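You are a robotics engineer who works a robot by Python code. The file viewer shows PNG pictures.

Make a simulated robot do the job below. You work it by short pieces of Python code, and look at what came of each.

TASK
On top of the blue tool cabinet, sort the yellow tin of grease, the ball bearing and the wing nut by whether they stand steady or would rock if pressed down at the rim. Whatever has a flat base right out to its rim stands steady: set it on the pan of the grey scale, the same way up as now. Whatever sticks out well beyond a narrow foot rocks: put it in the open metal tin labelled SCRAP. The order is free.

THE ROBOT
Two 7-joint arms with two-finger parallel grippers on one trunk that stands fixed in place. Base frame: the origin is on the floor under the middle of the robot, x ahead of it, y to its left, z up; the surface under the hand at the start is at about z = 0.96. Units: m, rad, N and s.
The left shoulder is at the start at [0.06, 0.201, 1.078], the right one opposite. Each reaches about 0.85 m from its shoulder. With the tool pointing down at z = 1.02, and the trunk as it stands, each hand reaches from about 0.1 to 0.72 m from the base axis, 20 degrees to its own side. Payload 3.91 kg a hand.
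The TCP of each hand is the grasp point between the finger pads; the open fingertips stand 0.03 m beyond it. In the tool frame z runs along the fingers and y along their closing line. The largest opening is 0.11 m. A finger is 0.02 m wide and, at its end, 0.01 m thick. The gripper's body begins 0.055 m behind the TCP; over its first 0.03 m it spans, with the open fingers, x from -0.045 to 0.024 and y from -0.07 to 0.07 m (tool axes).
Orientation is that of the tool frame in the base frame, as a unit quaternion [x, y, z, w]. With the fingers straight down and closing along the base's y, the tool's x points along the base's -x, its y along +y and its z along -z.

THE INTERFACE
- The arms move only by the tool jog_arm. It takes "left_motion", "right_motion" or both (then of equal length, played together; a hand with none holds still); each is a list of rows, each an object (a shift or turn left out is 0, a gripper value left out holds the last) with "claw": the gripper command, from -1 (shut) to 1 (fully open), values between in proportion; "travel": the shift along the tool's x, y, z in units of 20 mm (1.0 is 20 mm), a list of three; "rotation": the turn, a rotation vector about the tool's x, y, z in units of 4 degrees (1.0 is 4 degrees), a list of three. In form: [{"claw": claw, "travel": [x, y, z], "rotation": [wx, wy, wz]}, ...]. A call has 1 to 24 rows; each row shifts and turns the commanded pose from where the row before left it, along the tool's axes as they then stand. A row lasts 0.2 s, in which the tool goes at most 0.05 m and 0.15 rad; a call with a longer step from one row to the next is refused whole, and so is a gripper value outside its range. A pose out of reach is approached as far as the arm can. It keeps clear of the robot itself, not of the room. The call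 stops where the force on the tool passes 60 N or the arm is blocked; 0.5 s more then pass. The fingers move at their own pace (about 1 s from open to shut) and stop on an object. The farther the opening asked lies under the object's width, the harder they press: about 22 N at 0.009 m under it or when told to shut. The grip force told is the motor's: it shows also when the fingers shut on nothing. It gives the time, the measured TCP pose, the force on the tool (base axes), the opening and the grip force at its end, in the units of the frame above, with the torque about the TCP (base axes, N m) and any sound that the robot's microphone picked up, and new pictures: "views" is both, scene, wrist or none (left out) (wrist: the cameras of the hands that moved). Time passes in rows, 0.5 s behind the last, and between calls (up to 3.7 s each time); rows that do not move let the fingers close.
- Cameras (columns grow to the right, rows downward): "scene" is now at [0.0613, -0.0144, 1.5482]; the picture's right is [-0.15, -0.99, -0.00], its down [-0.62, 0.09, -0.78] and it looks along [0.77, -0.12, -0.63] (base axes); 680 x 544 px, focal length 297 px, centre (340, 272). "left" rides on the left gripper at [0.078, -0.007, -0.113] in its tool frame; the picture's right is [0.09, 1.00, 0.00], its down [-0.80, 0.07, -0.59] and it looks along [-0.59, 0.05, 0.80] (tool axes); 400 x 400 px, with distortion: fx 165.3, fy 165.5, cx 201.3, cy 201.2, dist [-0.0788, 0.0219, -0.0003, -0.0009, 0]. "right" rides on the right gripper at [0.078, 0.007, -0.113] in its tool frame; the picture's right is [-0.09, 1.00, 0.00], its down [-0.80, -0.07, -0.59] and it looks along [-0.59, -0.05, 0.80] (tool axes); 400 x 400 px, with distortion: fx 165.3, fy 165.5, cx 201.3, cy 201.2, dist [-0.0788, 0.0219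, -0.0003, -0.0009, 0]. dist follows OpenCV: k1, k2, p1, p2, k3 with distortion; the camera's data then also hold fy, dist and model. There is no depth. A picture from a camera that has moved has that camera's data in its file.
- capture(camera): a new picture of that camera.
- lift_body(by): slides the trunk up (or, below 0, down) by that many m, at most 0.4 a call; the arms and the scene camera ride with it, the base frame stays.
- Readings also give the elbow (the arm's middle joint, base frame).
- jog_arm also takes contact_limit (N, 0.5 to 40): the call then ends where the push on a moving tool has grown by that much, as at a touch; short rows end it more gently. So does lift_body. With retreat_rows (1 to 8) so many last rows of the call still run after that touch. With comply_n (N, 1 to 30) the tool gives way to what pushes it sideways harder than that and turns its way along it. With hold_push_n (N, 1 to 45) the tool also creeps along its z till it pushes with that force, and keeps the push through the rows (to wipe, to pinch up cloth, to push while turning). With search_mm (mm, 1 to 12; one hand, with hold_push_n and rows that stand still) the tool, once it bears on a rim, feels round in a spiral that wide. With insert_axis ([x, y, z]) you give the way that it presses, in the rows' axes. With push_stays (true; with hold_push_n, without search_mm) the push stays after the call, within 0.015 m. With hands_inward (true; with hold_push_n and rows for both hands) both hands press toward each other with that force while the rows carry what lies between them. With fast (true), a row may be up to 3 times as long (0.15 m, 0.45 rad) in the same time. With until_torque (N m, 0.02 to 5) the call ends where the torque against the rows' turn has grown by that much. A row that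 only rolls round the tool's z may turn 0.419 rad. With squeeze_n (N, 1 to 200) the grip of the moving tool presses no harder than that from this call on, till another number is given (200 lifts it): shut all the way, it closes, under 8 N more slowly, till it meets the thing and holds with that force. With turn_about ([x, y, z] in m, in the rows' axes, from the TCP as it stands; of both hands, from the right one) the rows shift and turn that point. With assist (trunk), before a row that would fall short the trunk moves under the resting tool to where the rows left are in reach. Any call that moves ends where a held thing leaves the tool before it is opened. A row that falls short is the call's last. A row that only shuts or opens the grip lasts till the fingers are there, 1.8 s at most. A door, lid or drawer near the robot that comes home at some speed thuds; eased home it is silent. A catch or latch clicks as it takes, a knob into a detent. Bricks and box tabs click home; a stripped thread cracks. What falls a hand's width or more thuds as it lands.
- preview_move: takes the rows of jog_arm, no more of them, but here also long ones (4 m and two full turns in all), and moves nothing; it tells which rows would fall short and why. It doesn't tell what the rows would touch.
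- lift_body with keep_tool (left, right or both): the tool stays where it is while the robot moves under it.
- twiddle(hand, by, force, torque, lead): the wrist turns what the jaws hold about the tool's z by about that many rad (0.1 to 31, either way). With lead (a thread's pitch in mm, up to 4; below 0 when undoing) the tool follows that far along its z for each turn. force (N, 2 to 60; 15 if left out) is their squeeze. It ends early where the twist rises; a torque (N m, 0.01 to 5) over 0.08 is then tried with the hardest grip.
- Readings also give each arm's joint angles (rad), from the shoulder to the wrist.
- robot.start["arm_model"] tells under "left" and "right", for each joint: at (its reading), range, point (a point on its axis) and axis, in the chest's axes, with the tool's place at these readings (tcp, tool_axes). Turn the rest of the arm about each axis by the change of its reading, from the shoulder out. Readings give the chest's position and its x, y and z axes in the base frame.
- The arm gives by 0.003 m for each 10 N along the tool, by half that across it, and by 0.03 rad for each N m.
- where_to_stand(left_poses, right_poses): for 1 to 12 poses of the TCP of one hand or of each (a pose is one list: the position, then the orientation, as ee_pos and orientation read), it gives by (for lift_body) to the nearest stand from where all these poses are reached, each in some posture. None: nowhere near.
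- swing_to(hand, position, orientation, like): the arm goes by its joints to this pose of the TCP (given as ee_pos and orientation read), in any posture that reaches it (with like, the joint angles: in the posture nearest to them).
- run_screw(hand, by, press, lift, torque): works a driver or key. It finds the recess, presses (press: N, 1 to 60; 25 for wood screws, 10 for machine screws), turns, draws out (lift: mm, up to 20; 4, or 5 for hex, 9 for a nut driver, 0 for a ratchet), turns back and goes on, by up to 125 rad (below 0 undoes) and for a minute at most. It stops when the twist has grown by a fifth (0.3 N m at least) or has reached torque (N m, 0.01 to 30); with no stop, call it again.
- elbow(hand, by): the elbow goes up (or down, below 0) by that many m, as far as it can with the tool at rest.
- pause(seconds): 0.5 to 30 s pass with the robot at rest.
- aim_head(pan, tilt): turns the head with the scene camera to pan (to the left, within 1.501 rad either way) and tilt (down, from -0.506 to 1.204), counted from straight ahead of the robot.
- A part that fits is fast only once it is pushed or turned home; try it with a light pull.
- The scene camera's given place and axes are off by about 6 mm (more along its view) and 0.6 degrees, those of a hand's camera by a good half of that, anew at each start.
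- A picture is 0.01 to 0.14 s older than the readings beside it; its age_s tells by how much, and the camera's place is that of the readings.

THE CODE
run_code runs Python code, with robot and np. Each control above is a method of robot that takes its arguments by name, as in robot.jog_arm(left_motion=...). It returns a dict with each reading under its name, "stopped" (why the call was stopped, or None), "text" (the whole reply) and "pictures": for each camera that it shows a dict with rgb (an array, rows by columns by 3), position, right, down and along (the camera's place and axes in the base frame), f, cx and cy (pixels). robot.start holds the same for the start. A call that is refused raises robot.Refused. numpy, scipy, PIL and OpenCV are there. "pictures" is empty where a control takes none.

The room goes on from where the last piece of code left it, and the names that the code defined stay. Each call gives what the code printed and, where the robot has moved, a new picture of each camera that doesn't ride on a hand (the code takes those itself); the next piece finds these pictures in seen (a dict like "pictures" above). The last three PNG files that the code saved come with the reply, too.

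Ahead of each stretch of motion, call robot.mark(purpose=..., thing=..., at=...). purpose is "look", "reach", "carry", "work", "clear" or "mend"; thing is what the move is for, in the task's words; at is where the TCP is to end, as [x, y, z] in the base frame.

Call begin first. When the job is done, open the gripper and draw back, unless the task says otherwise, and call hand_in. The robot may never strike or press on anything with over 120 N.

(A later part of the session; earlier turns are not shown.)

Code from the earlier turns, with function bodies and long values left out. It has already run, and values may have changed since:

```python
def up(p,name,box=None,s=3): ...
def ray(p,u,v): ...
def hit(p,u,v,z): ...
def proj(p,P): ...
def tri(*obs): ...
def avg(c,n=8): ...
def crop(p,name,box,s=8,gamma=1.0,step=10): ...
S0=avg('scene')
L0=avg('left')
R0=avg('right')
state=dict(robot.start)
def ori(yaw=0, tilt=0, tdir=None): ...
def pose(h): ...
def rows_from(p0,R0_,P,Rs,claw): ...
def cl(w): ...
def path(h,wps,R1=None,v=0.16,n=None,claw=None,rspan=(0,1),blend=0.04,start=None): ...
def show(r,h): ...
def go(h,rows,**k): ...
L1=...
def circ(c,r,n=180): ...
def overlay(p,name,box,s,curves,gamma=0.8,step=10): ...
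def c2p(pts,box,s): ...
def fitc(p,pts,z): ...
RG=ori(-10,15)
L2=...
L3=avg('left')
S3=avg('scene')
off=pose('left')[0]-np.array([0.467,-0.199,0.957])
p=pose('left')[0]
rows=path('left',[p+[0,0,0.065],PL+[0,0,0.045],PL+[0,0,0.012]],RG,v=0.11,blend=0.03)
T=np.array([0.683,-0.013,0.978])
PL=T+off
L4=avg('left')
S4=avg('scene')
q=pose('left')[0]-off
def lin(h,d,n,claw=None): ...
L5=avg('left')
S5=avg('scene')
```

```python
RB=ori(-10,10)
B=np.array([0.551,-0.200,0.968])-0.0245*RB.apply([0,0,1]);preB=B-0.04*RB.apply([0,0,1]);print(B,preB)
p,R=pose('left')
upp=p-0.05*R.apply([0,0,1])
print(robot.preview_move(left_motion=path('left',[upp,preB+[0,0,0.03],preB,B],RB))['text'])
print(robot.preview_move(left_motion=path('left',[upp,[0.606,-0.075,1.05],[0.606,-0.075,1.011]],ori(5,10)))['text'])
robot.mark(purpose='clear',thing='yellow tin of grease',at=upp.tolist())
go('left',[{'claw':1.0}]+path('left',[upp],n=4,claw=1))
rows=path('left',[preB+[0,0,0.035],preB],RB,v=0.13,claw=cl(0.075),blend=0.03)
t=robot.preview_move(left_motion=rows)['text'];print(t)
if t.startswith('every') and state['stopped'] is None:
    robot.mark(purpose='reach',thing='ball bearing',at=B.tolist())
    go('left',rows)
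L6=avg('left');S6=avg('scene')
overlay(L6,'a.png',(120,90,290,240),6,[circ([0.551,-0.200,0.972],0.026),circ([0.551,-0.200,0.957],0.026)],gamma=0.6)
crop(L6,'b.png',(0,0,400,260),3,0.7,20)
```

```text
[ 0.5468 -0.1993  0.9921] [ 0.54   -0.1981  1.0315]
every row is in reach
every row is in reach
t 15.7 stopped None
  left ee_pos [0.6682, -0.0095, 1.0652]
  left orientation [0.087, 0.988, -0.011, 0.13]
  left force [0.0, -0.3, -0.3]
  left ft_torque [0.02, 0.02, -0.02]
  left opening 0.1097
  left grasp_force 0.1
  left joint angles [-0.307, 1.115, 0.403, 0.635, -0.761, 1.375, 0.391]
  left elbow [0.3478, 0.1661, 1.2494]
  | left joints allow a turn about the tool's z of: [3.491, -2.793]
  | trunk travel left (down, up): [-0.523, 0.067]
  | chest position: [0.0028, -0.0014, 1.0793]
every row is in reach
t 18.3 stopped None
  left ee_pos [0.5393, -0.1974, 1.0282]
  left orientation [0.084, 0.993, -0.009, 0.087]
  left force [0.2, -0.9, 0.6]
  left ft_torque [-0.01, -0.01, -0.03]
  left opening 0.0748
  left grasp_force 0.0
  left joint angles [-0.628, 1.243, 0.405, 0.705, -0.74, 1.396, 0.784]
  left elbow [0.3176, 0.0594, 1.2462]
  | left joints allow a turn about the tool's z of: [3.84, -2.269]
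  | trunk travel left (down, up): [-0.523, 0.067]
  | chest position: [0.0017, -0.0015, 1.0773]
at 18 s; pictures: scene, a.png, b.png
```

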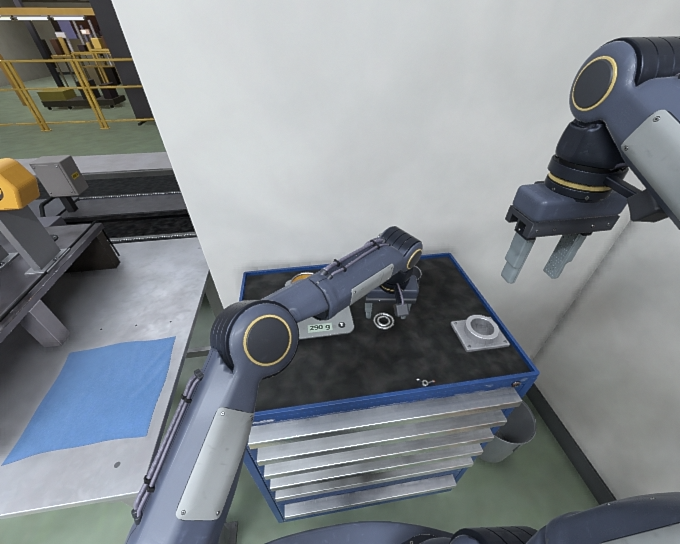

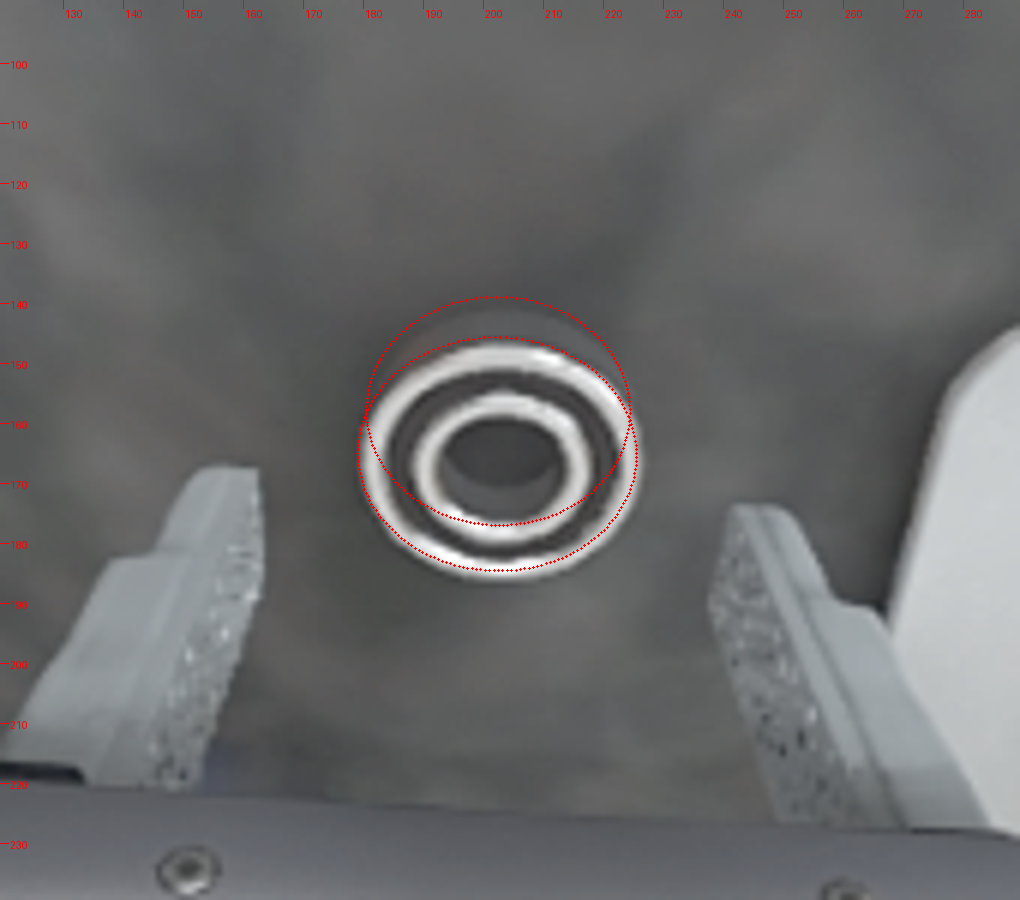

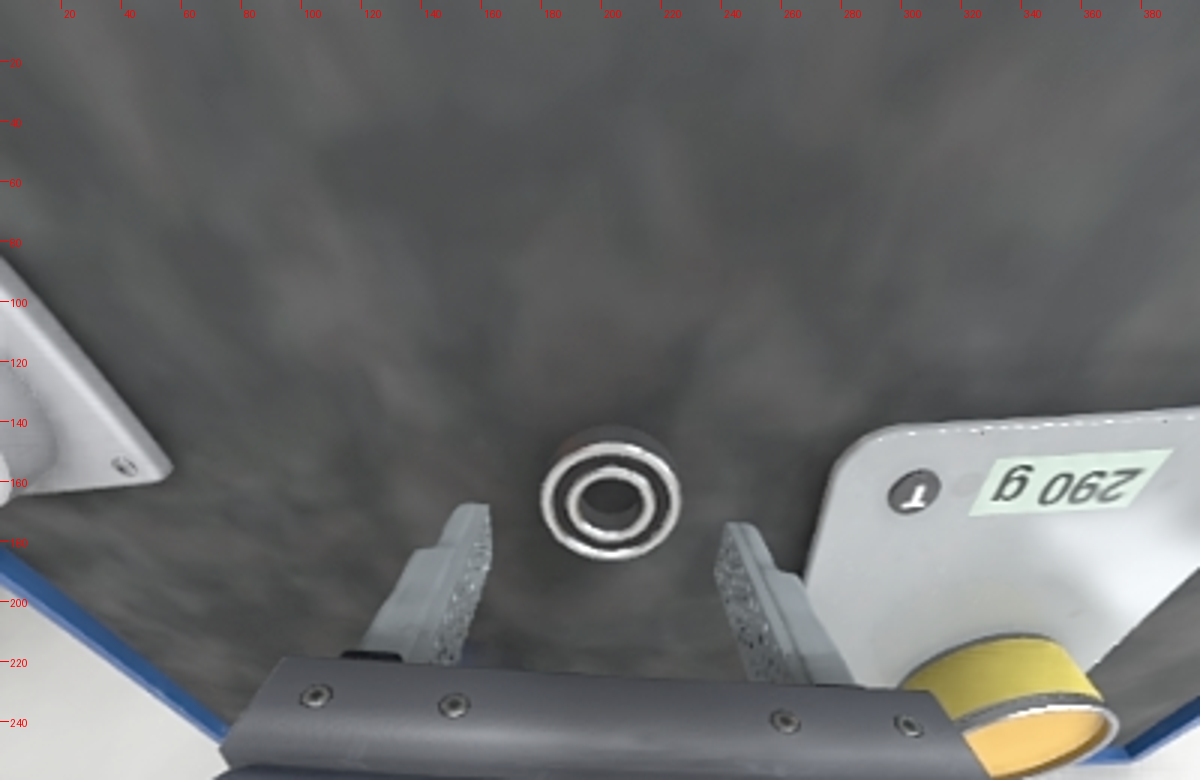

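```python
print('bearing',tri((L6,203,167.3),(L2,205.2,202.3),(L1,155,198),(S0,383.5,319.9)))
B=np.array([0.548,-0.199,0.9925])
robot.mark(purpose='reach',thing='ball bearing',at=B.tolist())
go('left',path('left',[B],RB,n=5)+[{'claw':-1}],squeeze_n=20)
L7=avg('left')
overlay(L7,'a.png',(120,90,290,240),6,[circ([0.552,-0.200,0.972],0.026),circ([0.552,-0.200,0.957],0.026)],gamma=0.6)
```

```text
bearing (array([ 0.5509, -0.1993,  0.9733]), [0.0004, 0.0005, 0.0014, 0.0021])
t 20.8 stopped None
  left ee_pos [0.5491, -0.1982, 0.9967]
  left orientation [0.089, 0.992, -0.006, 0.086]
  left force [-1.2, 0.1, 0.0]
  left ft_torque [0.01, -0.03, -0.01]
  left opening 0.0519
  left grasp_force 21.7
  left joint angles [-0.613, 1.297, 0.389, 0.696, -0.745, 1.349, 0.768]
  left elbow [0.3269, 0.0571, 1.2287]
  | left joints allow a turn about the tool's z of: [3.84, -2.443]
  | trunk travel left (down, up): [-0.523, 0.067]
  | chest position: [0.0017, -0.0015, 1.0773]
at 21 s; pictures: scene, a.png
```

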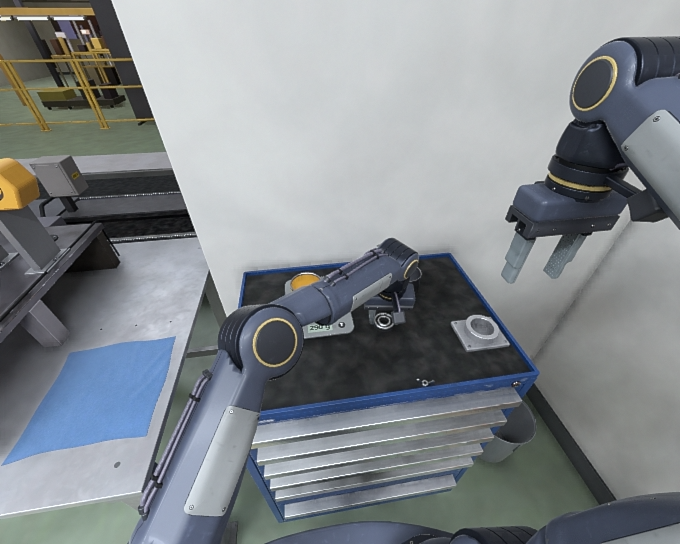

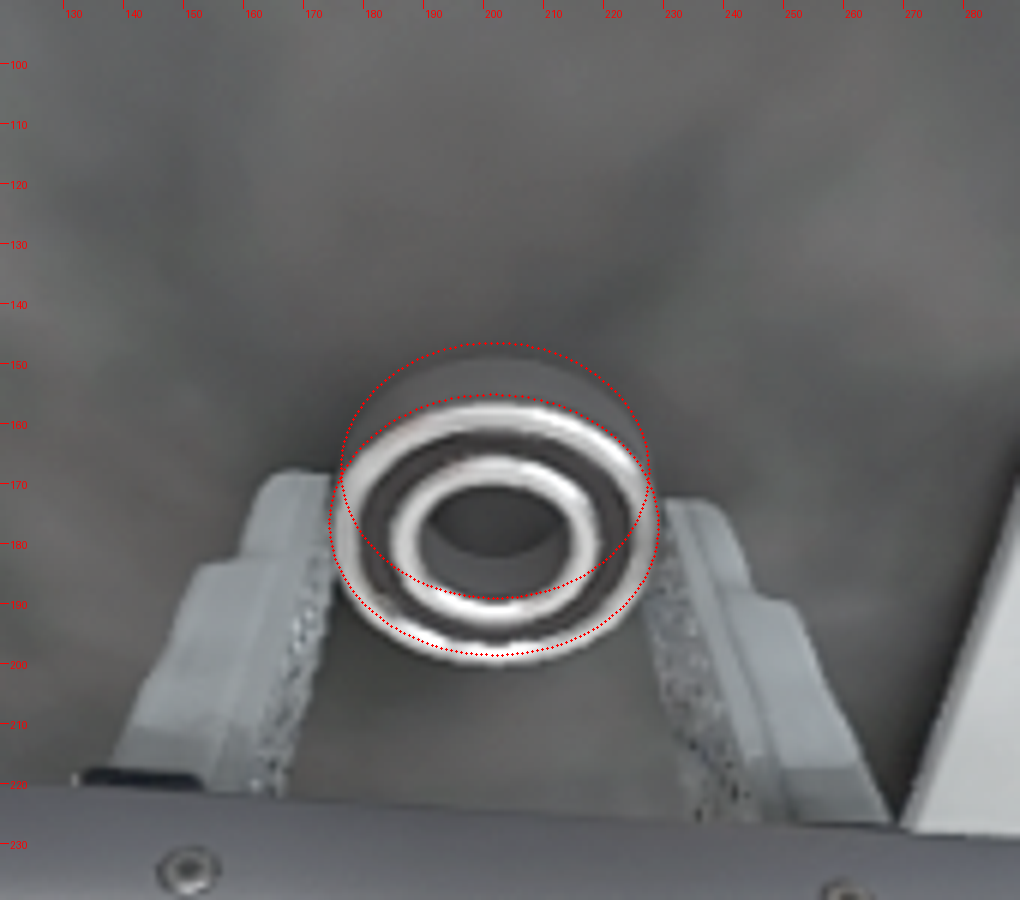

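```python
p,R=pose('left')
RB2=ori(3,10)
PB=np.array([0.607,-0.076,p[2]+0.019])
rows=path('left',[p+[0,0,0.05],PB+[0,0,0.031],PB+[0,0,0.009]],RB2,v=0.08,blend=0.022,rspan=(0.25,0.9))
t=robot.preview_move(left_motion=rows)['text'];print(len(rows),t)
if t.startswith('every'):
    robot.mark(purpose='carry',thing='ball bearing',at=PB.tolist())
    go('left',rows)
L8=avg('left');S8=avg('scene')
crop(L8,'a.png',(40,20,360,260),3,1,20)
crop(S8,'b.png',(260,240,380,350),8,0.8,20)
```

```text
14 every row is in reach
t 24.2 stopped None
  left ee_pos [0.6094, -0.0781, 1.0245]
  left orientation [-0.027, 0.996, 0.003, 0.089]
  left force [0.2, 0.0, -0.9]
  left ft_torque [0.01, 0.02, -0.03]
  left opening 0.0519
  left grasp_force 22.0
  left joint angles [-0.424, 1.141, 0.354, 0.789, -0.74, 1.36, 0.813]
  left elbow [0.34, 0.1298, 1.2546]
  | left joints allow a turn about the tool's z of: [3.84, -2.269]
  | trunk travel left (down, up): [-0.523, 0.067]
  | chest position: [0.0019, -0.0012, 1.077]
at 24 s; pictures: scene, a.png, b.png
```

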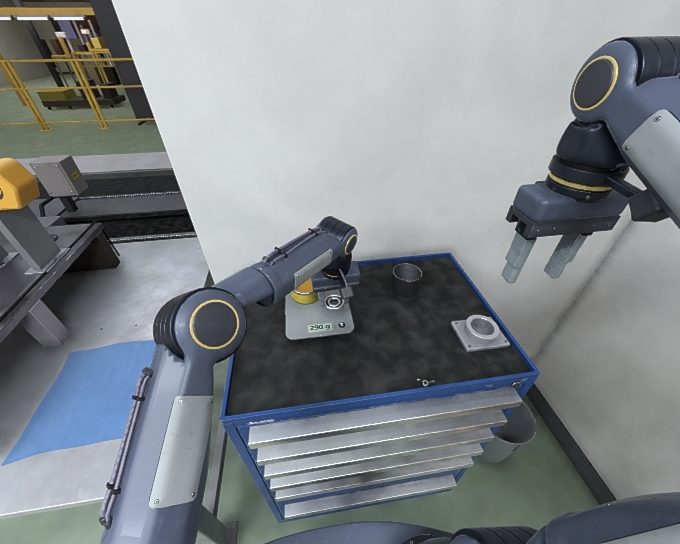

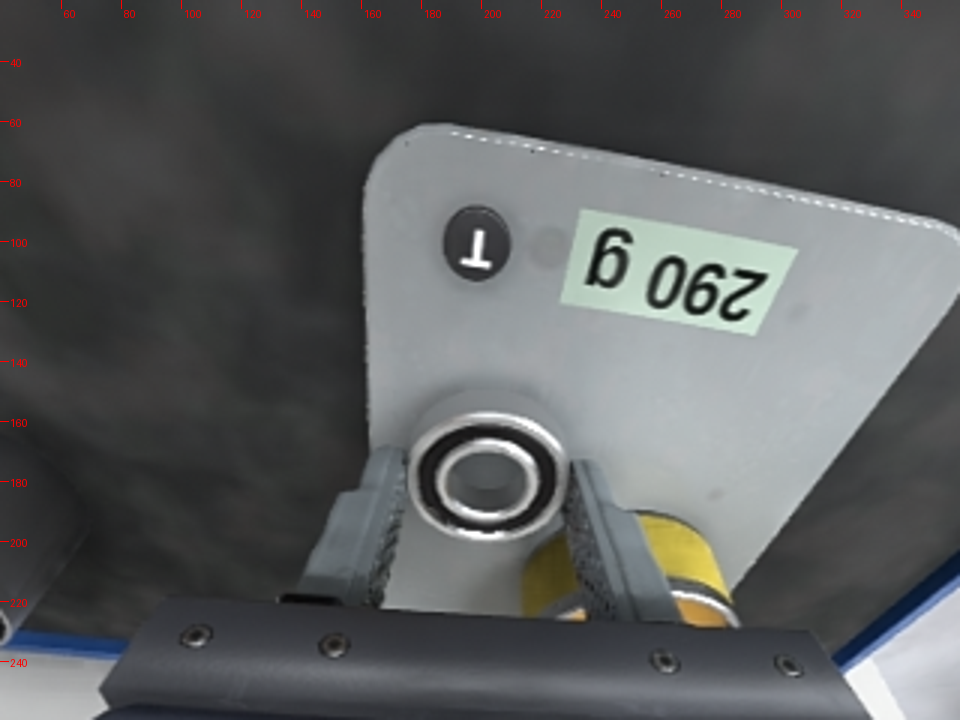

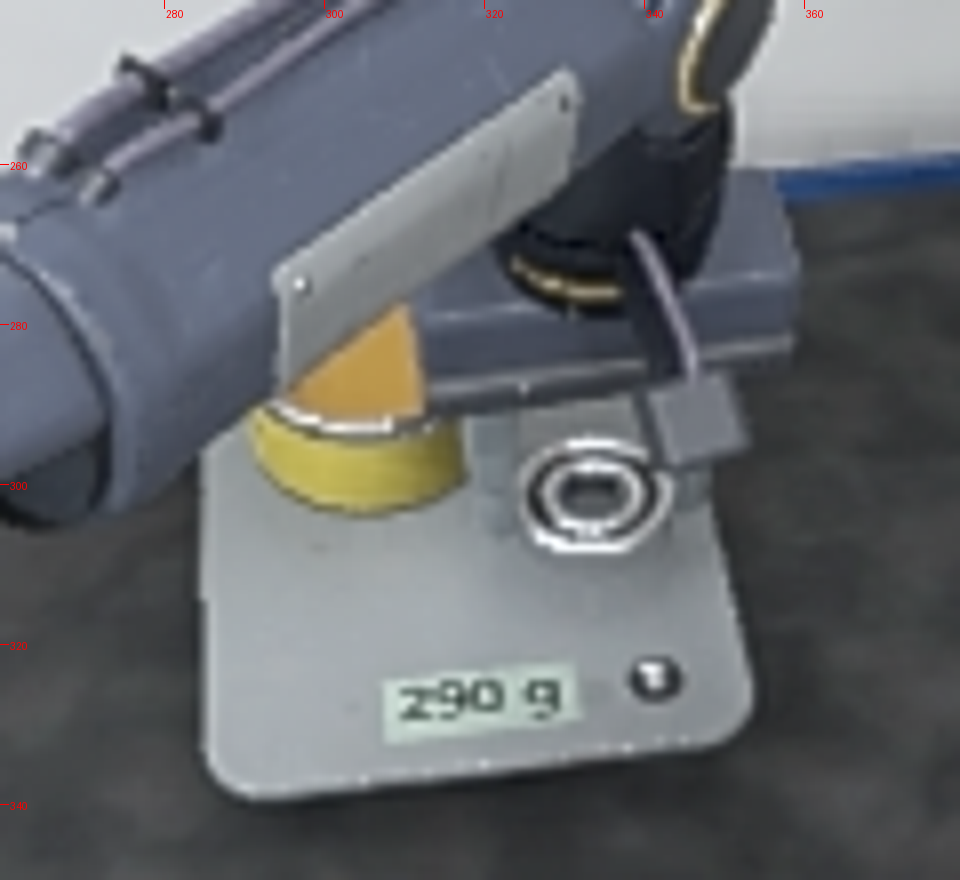

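```python
go('left',lin('left',[0.001,0.002,-0.0125],7),contact_limit=2.5)
L9=avg('left')
crop(L9,'a.png',(0,0,400,260),3,0.8,20)
```

```text
t 26.2 stopped stopped in row 7 (left hand): the force on the tool changed by as much as was asked; the commanded pose now lies on the row's line, as far along as the tool got
  left ee_pos [0.6076, -0.0757, 1.0147]
  left orientation [-0.027, 0.996, 0.003, 0.089]
  left force [0.7, -1.2, 0.3]
  left ft_torque [-0.03, -0.03, 0.02]
  left opening 0.0519
  left grasp_force 22.1
  left joint angles [-0.412, 1.14, 0.349, 0.82, -0.742, 1.33, 0.82]
  left elbow [0.3413, 0.1332, 1.2528]
  | left joints allow a turn about the tool's z of: [3.84, -2.443]
  | trunk travel left (down, up): [-0.523, 0.067]
  | chest position: [0.0019, -0.0011, 1.077]
  | stopped in row 7 (left hand): the force on the tool changed by as much as was asked; the commanded pose now lies on the row's line, as far along as the tool got
at 26 s; pictures: scene, a.png
```

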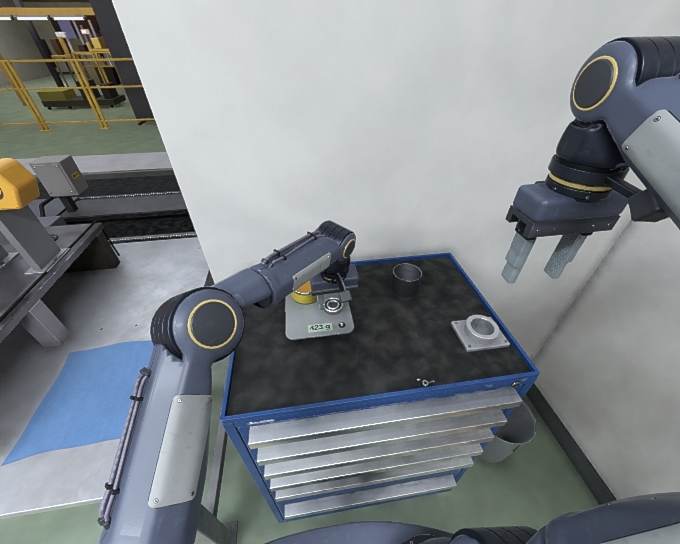

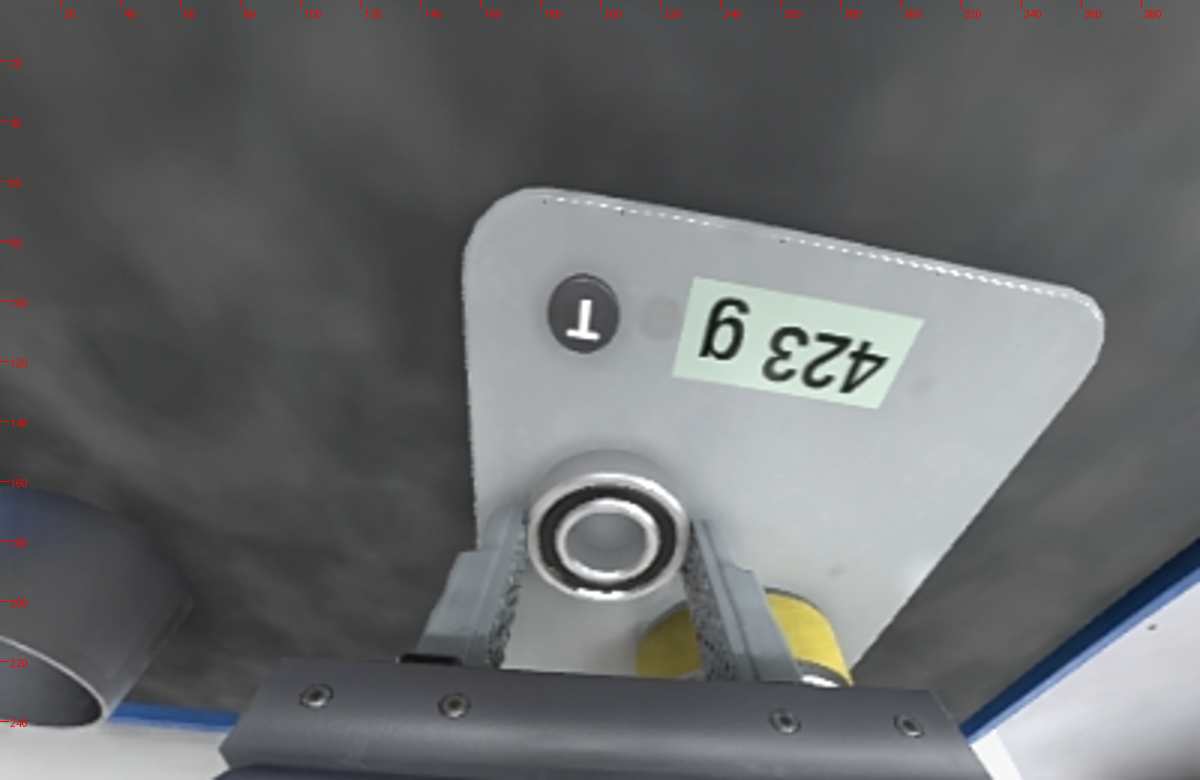

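```python
p,R=pose('left')
rest=[0.47,0.07,1.17]
rows=[{'claw':cl(0.066)}]+path('left',[p-0.075*R.apply([0,0,1]),rest],RB2,v=0.15,blend=0.035)
t=robot.preview_move(left_motion=rows)['text'];print(t)
if t.startswith('every'):
    robot.mark(purpose='clear',thing='ball bearing',at=rest)
    go('left',rows)
top=c2p([(482,385),(500,338),(555,317),(610,333),(660,378),(700,440),(708,530),(680,582),(635,597),(575,575),(520,520)],(55,10),10)
bs=c2p([(530,295),(560,263),(600,253),(650,266),(700,305),(740,360),(762,420)],(55,10),10)
for z in [0.964,0.966,0.968,0.970]: print('top',z,fitc(L3,top,z))
for z in [0.956,0.958,0.960]: print('base',z,fitc(L3,bs,z))
for z in [0.970,0.974,0.978]: print('wings',z,[hit(L3,u,v,z) for u,v in c2p([(175,425),(240,450),(835,560),(893,565)],(55,10),10)])
for z in [0.966,0.970,0.974]: print('lip',z,[hit(L3,u,v,z) for u,v in c2p([(0,302),(550,218),(1100,130),(100,35)],(55,10),10)])
S10=avg('scene');L10=avg('left');R10=avg('right')
crop(S10,'a.png',(260,240,460,400),6,0.8,20)
crop(L10,'b.png',(0,0,400,260),3,0.8,20)
crop(L2,'c.png',(60,10,200,110),8,0.7,10)
```

```text
every row is in reach
t 29.5 stopped None
  left ee_pos [0.4712, 0.0732, 1.1704]
  left orientation [-0.025, 0.996, 0.0, 0.085]
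  left force [-0.3, 0.1, -0.5]
  left ft_torque [-0.01, 0.02, -0.01]
  left opening 0.0664
  left grasp_force 0.0
  left joint angles [-0.23, 0.435, 0.436, 1.419, -0.571, 1.426, 0.771]
  left elbow [0.1987, 0.2747, 1.3763]
  | left joints allow a turn about the tool's z of: [4.014, -2.443]
  | trunk travel left (down, up): [-0.523, 0.067]
  | chest position: [0.0006, -0.0007, 1.0783]
top 0.964 (array([ 0.3743, -0.2464,  0.0066]), np.float64(0.0001))
top 0.966 (array([ 0.3741, -0.2455,  0.0065]), np.float64(0.0001))
top 0.968 (array([ 0.3739, -0.2446,  0.0064]), np.float64(0.0001))
top 0.97 (array([ 0.3737, -0.2437,  0.0063]), np.float64(0.0001))
base 0.956 (array([ 0.3733, -0.246 ,  0.0075]), np.float64(0.0))
base 0.958 (array([ 0.3731, -0.2451,  0.0074]), np.float64(0.0))
base 0.96 (array([ 0.3729, -0.2443,  0.0073]), np.float64(0.0))
wings 0.97 [array([ 0.3695, -0.2672,  0.97  ]), array([ 0.3709, -0.2642,  0.97  ]), array([ 0.3795, -0.2316,  0.97  ]), array([ 0.3801, -0.2283,  0.97  ])]
wings 0.974 [array([ 0.3693, -0.2646,  0.974 ]), array([ 0.3706, -0.2617,  0.974 ]), array([ 0.3789, -0.2302,  0.974 ]), array([ 0.3795, -0.227 ,  0.974 ])]
wings 0.978 [array([ 0.369, -0.262,  0.978]), array([ 0.3703, -0.2592,  0.978 ]), array([ 0.3783, -0.2288,  0.978 ]), array([ 0.3788, -0.2257,  0.978 ])]
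lip 0.966 [array([ 0.3643, -0.276 ,  0.966 ]), array([ 0.364, -0.243,  0.966]), array([ 0.3637, -0.2121,  0.966 ]), array([ 0.3561, -0.2627,  0.966 ])]
lip 0.97 [array([ 0.3642, -0.2732,  0.97  ]), array([ 0.3639, -0.2413,  0.97  ]), array([ 0.3636, -0.2114,  0.97  ]), array([ 0.3563, -0.2603,  0.97  ])]
lip 0.974 [array([ 0.3641, -0.2704,  0.974 ]), array([ 0.3638, -0.2395,  0.974 ]), array([ 0.3635, -0.2107,  0.974 ]), array([ 0.3564, -0.258 ,  0.974 ])]
at 29 s; pictures: scene, a.png, b.png, c.png
```

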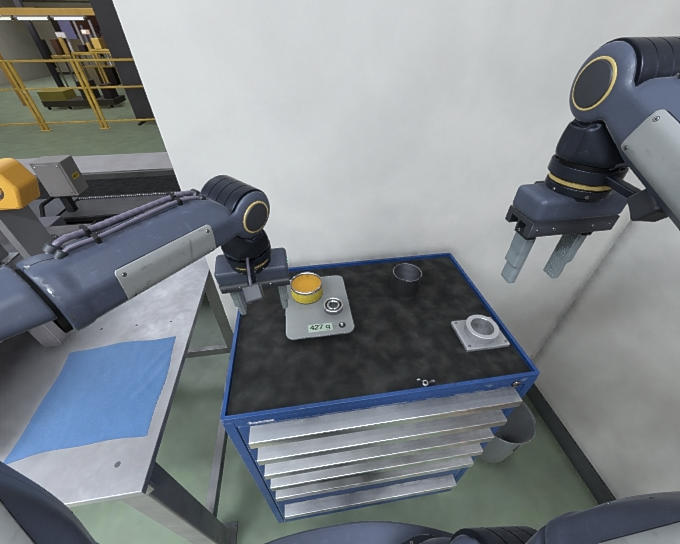

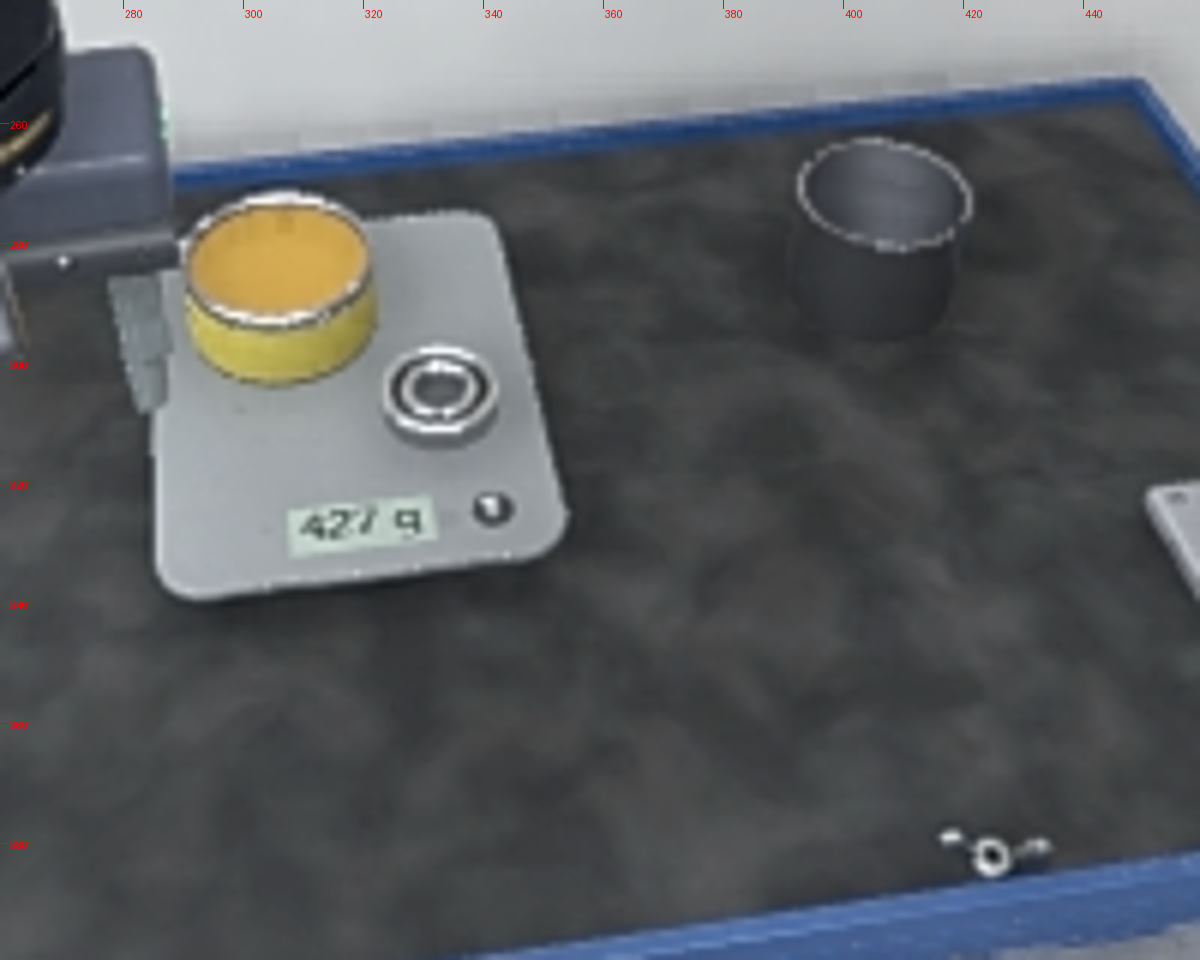

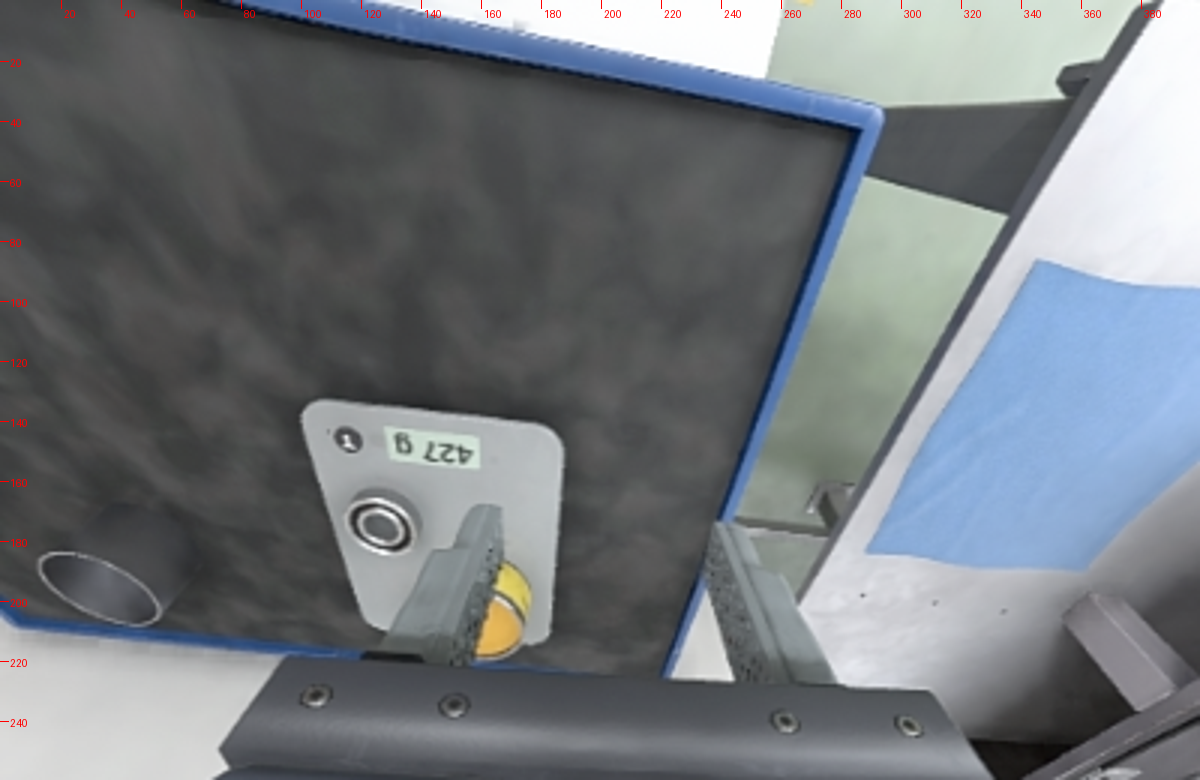

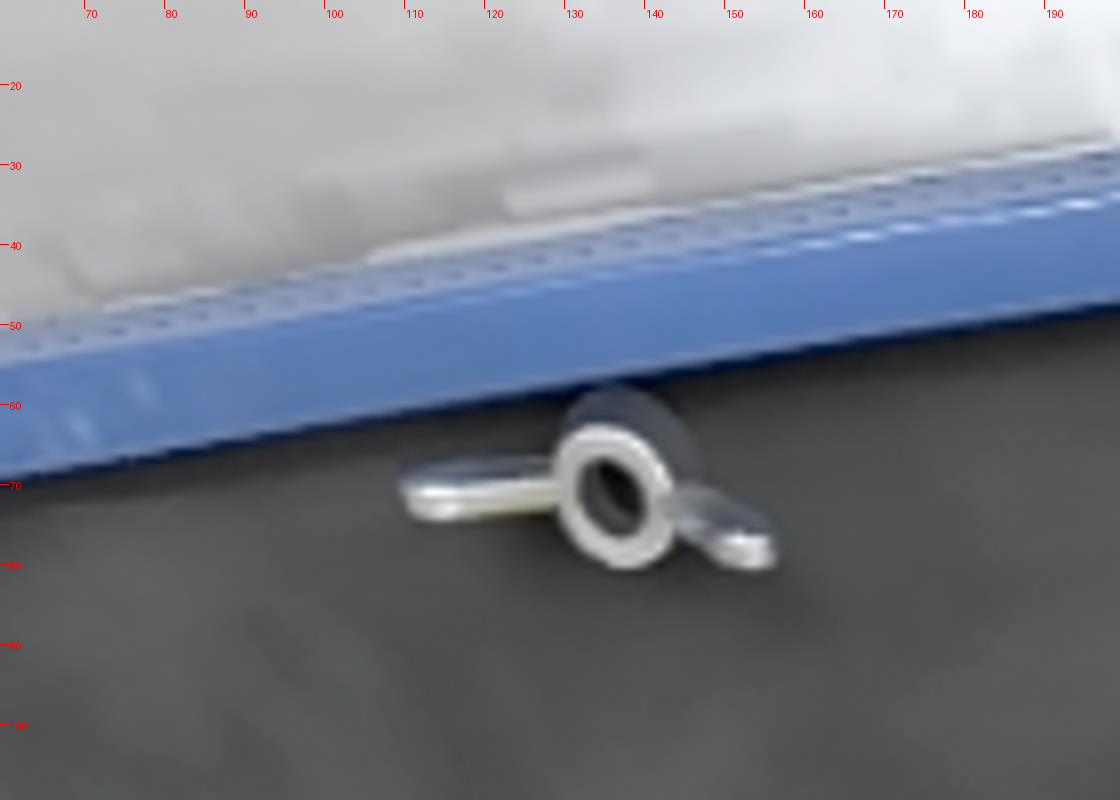

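```python
crop(L5,'a.png',(300,100,400,230),8,0.7,10)
crop(L10,'b.png',(0,155,80,220),12,0.6,10)
p,R=pose('right');w=state['right_opening']/2
tips=[p+R.apply([x,y,z]) for x in np.linspace(-.01,.01,5) for y in(-w,w) for z in (0.03,0.02,0.01,0)]
overlay(R10,'c.png',(130,150,280,240),8,[np.array(tips)])
print('FL corner',tri((L10,286.7,42.5),(L0,279.5,126),(S0,224.5,415),(R0,374,114)))
print('button',tri((L9,194,104),(L6,304,163.5),(L10,115.5,146.3),(L3,294.5,220),(L0,163,190.7)))
print('disp',tri((L9,231,92),(L6,328.5,152.5),(L10,128.3,141.7),(L0,172.2,187.5)))
```

```text
FL corner (array([0.3621, 0.1678, 0.9698]), [0.0013, 0.003, 0.0024, 0.0018])
button (array([ 0.5501, -0.0895,  0.9764]), [0.0009, 0.0002, 0.0024, 0.0026, 0.0011])
disp (array([ 0.5398, -0.0648,  0.9732]), [0.001, 0.0005, 0.0013, 0.0012])
at 29 s; pictures: a.png, b.png, c.png
```

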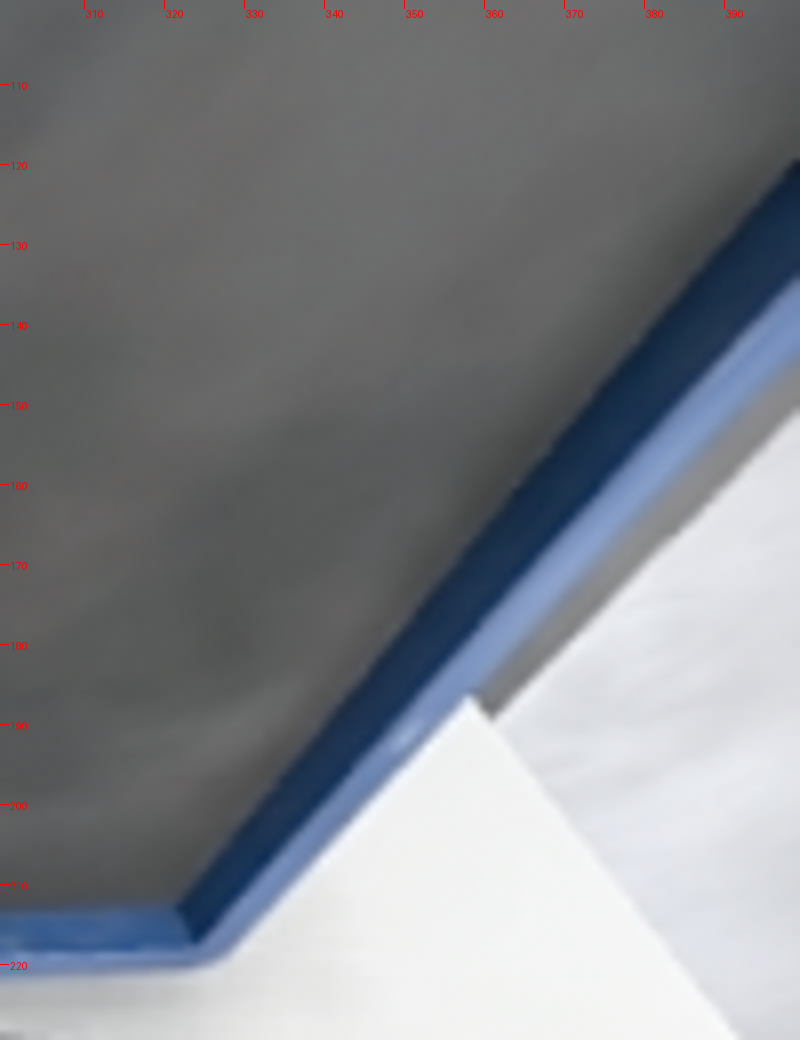

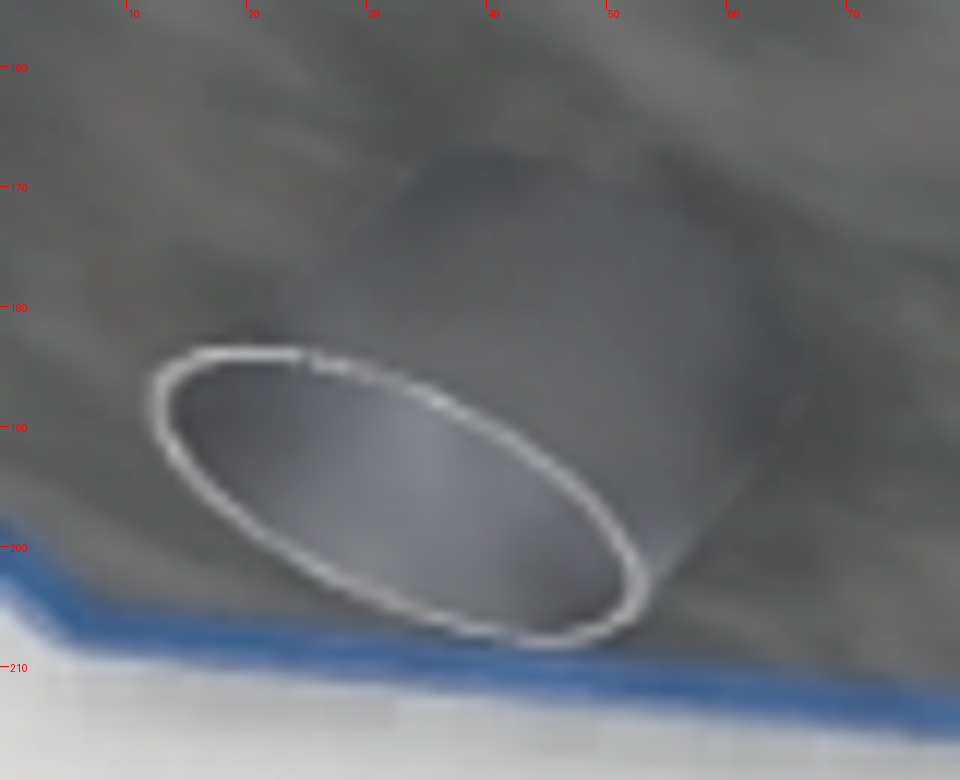

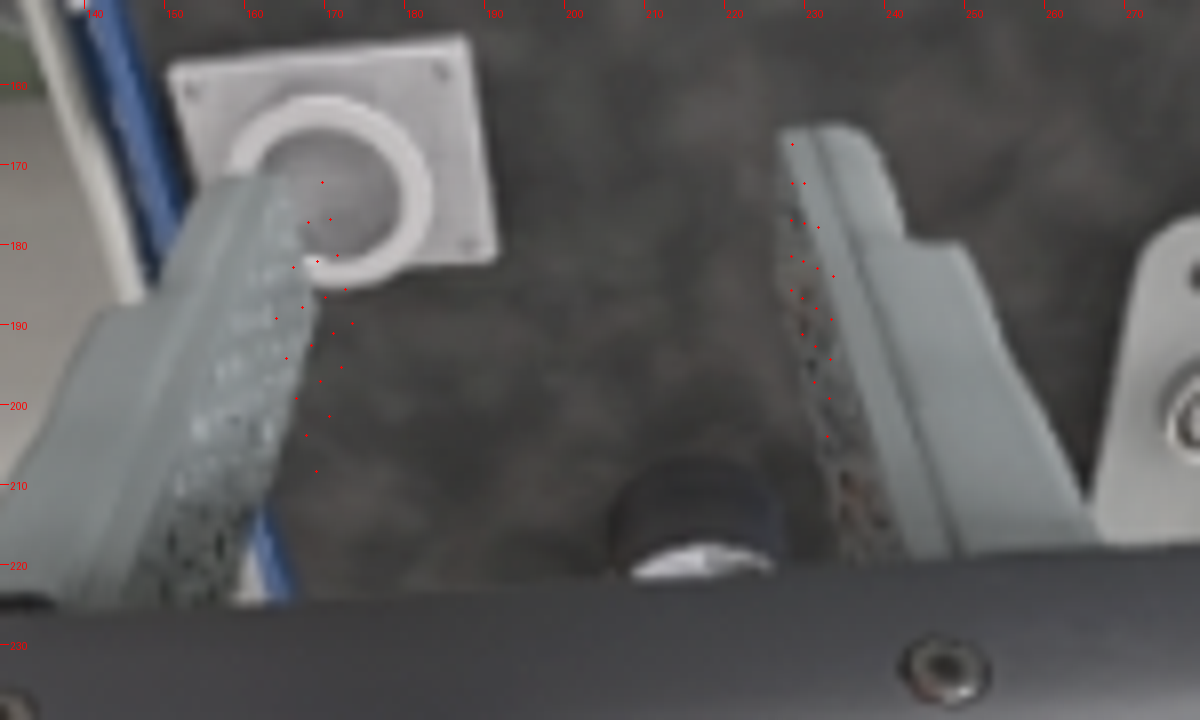

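```python
bot=c2p([(800,157),(600,390),(400,622),(177,907)],(300,100),8); tp=c2p([(800,275),(600,485),(400,705),(197,945)],(300,100),8)
for zm in [0.955,0.958]:
    Y=np.array([hit(L5,u,v,zm) for u,v in bot]);print(Y)
    for (u,v),y in zip(tp,Y[:,1]):
        o,d=ray(L5,u,v);print('  top',o+d*(y-o[1])/d[1])
rimL=c2p([(157,400),(190,358),(270,354),(380,380),(500,430),(600,505),(641,585),(610,630),(530,641),(420,615),(300,560),(200,480)],(0,155),12)
rimS=c2p([(799,185),(820,152),(870,139),(930,152),(965,180),(970,210),(945,238),(890,247),(835,230)],(260,240),6)
for z in [1.02,1.025,1.03,1.035]: print(z,fitc(L10,rimL,z),fitc(S10,rimS,z))
cmdR=(np.array([0.345,-0.33,1.31]),ori(0))
RN=ori(-3,0)
print(robot.preview_move(right_motion=path('right',[[0.377,-0.245,1.08],[0.377,-0.245,0.993]],RN,start=cmdR))['text'])
```

```text
[[0.6568 0.1741 0.955 ]
 [0.6873 0.1742 0.955 ]
 [0.7298 0.1726 0.955 ]
 [0.8097 0.1742 0.955 ]]
  top [0.6655 0.1741 0.9653]
  top [0.6958 0.1742 0.9645]
  top [0.7386 0.1726 0.9648]
  top [0.8095 0.1742 0.9645]
[[0.6552 0.1706 0.958 ]
 [0.6852 0.1708 0.958 ]
 [0.7268 0.1692 0.958 ]
 [0.8051 0.1708 0.958 ]]
  top [0.6638 0.1706 0.9681]
  top [0.6934 0.1708 0.9673]
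  top [0.7355 0.1692 0.9676]
  top [0.8049 0.1708 0.9673]
1.02 (array([ 0.6825, -0.2942,  0.0394]), np.float64(0.0012)) (array([ 0.6811, -0.3001,  0.0404]), np.float64(0.0006))
1.025 (array([ 0.6764, -0.2871,  0.0386]), np.float64(0.0012)) (array([ 0.6752, -0.2974,  0.04  ]), np.float64(0.0006))
1.03 (array([ 0.6702, -0.28  ,  0.0378]), np.float64(0.0012)) (array([ 0.6694, -0.2947,  0.0396]), np.float64(0.0006))
1.035 (array([ 0.6641, -0.2729,  0.037 ]), np.float64(0.0012)) (array([ 0.6635, -0.292 ,  0.0392]), np.float64(0.0006))
every row is in reach
at 29 s; pictures: scene
```

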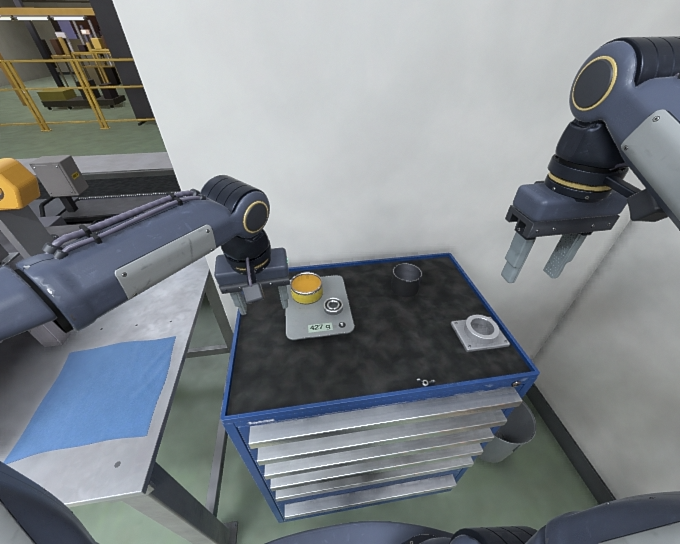

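```python
RN=ori(75,0)
N=np.array([0.3783,-0.229,0.998]);preN=N+[0,0,0.03]
RS=ori(60,10,-10)
print(robot.preview_move(right_motion=path('right',[N],RN,start=cmdR,n=6)+path('right',[N+[0,0,0.08],[0.675,-0.285,1.085],[0.683,-0.285,1.0]],RS,start=(N,RN),n=16))['text'])
rows=path('right',[preN+[0,0,0.06],preN],RN,start=cmdR,v=0.13,claw=cl(0.022),rspan=(0,0.9))
t=robot.preview_move(right_motion=rows)['text'];print(len(rows),t)
if t.startswith('every'):
    robot.mark(purpose='reach',thing='wing nut',at=N.tolist())
    go('right',rows);cmdR=(preN,RN)
R11=avg('right');S11=avg('scene')
u=np.array([0.26,0.966,0]);C=np.array([0.374,-0.245,0.967])
model=[circ(C,0.0064,30),np.array([C+u*s+[0,0,0.005] for s in (-.0195,.0195)]),np.array([C+u*s+[0,0,0.01] for s in (-.014,.014)]),np.array([[0.364,y,0.967] for y in np.linspace(-.29,-.2,30)])]
overlay(R11,'a.png',(150,110,250,220),9,model)
crop(S11,'b.png',(370,300,490,420),8,0.8,20)
```

```text
every row is in reach
18 every row is in reach
t 33.9 stopped None
  right ee_pos [0.3759, -0.228, 1.0273]
  right orientation [-0.608, 0.794, -0.001, -0.001]
  right force [0.9, 0.6, -0.4]
  right ft_torque [0.01, 0.03, 0.04]
  right opening 0.0219
  right grasp_force 0.0
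  right joint angles [0.049, 0.182, 0.155, 2.002, -0.445, 1.044, -0.96]
  right elbow [0.1214, -0.3179, 1.3902]
  | right joints allow a turn about the tool's z of: [4.014, -2.094]
  | trunk travel left (down, up): [-0.523, 0.067]
  | chest position: [0.0009, -0.0006, 1.0783]
at 34 s; pictures: scene, a.png, b.png
```

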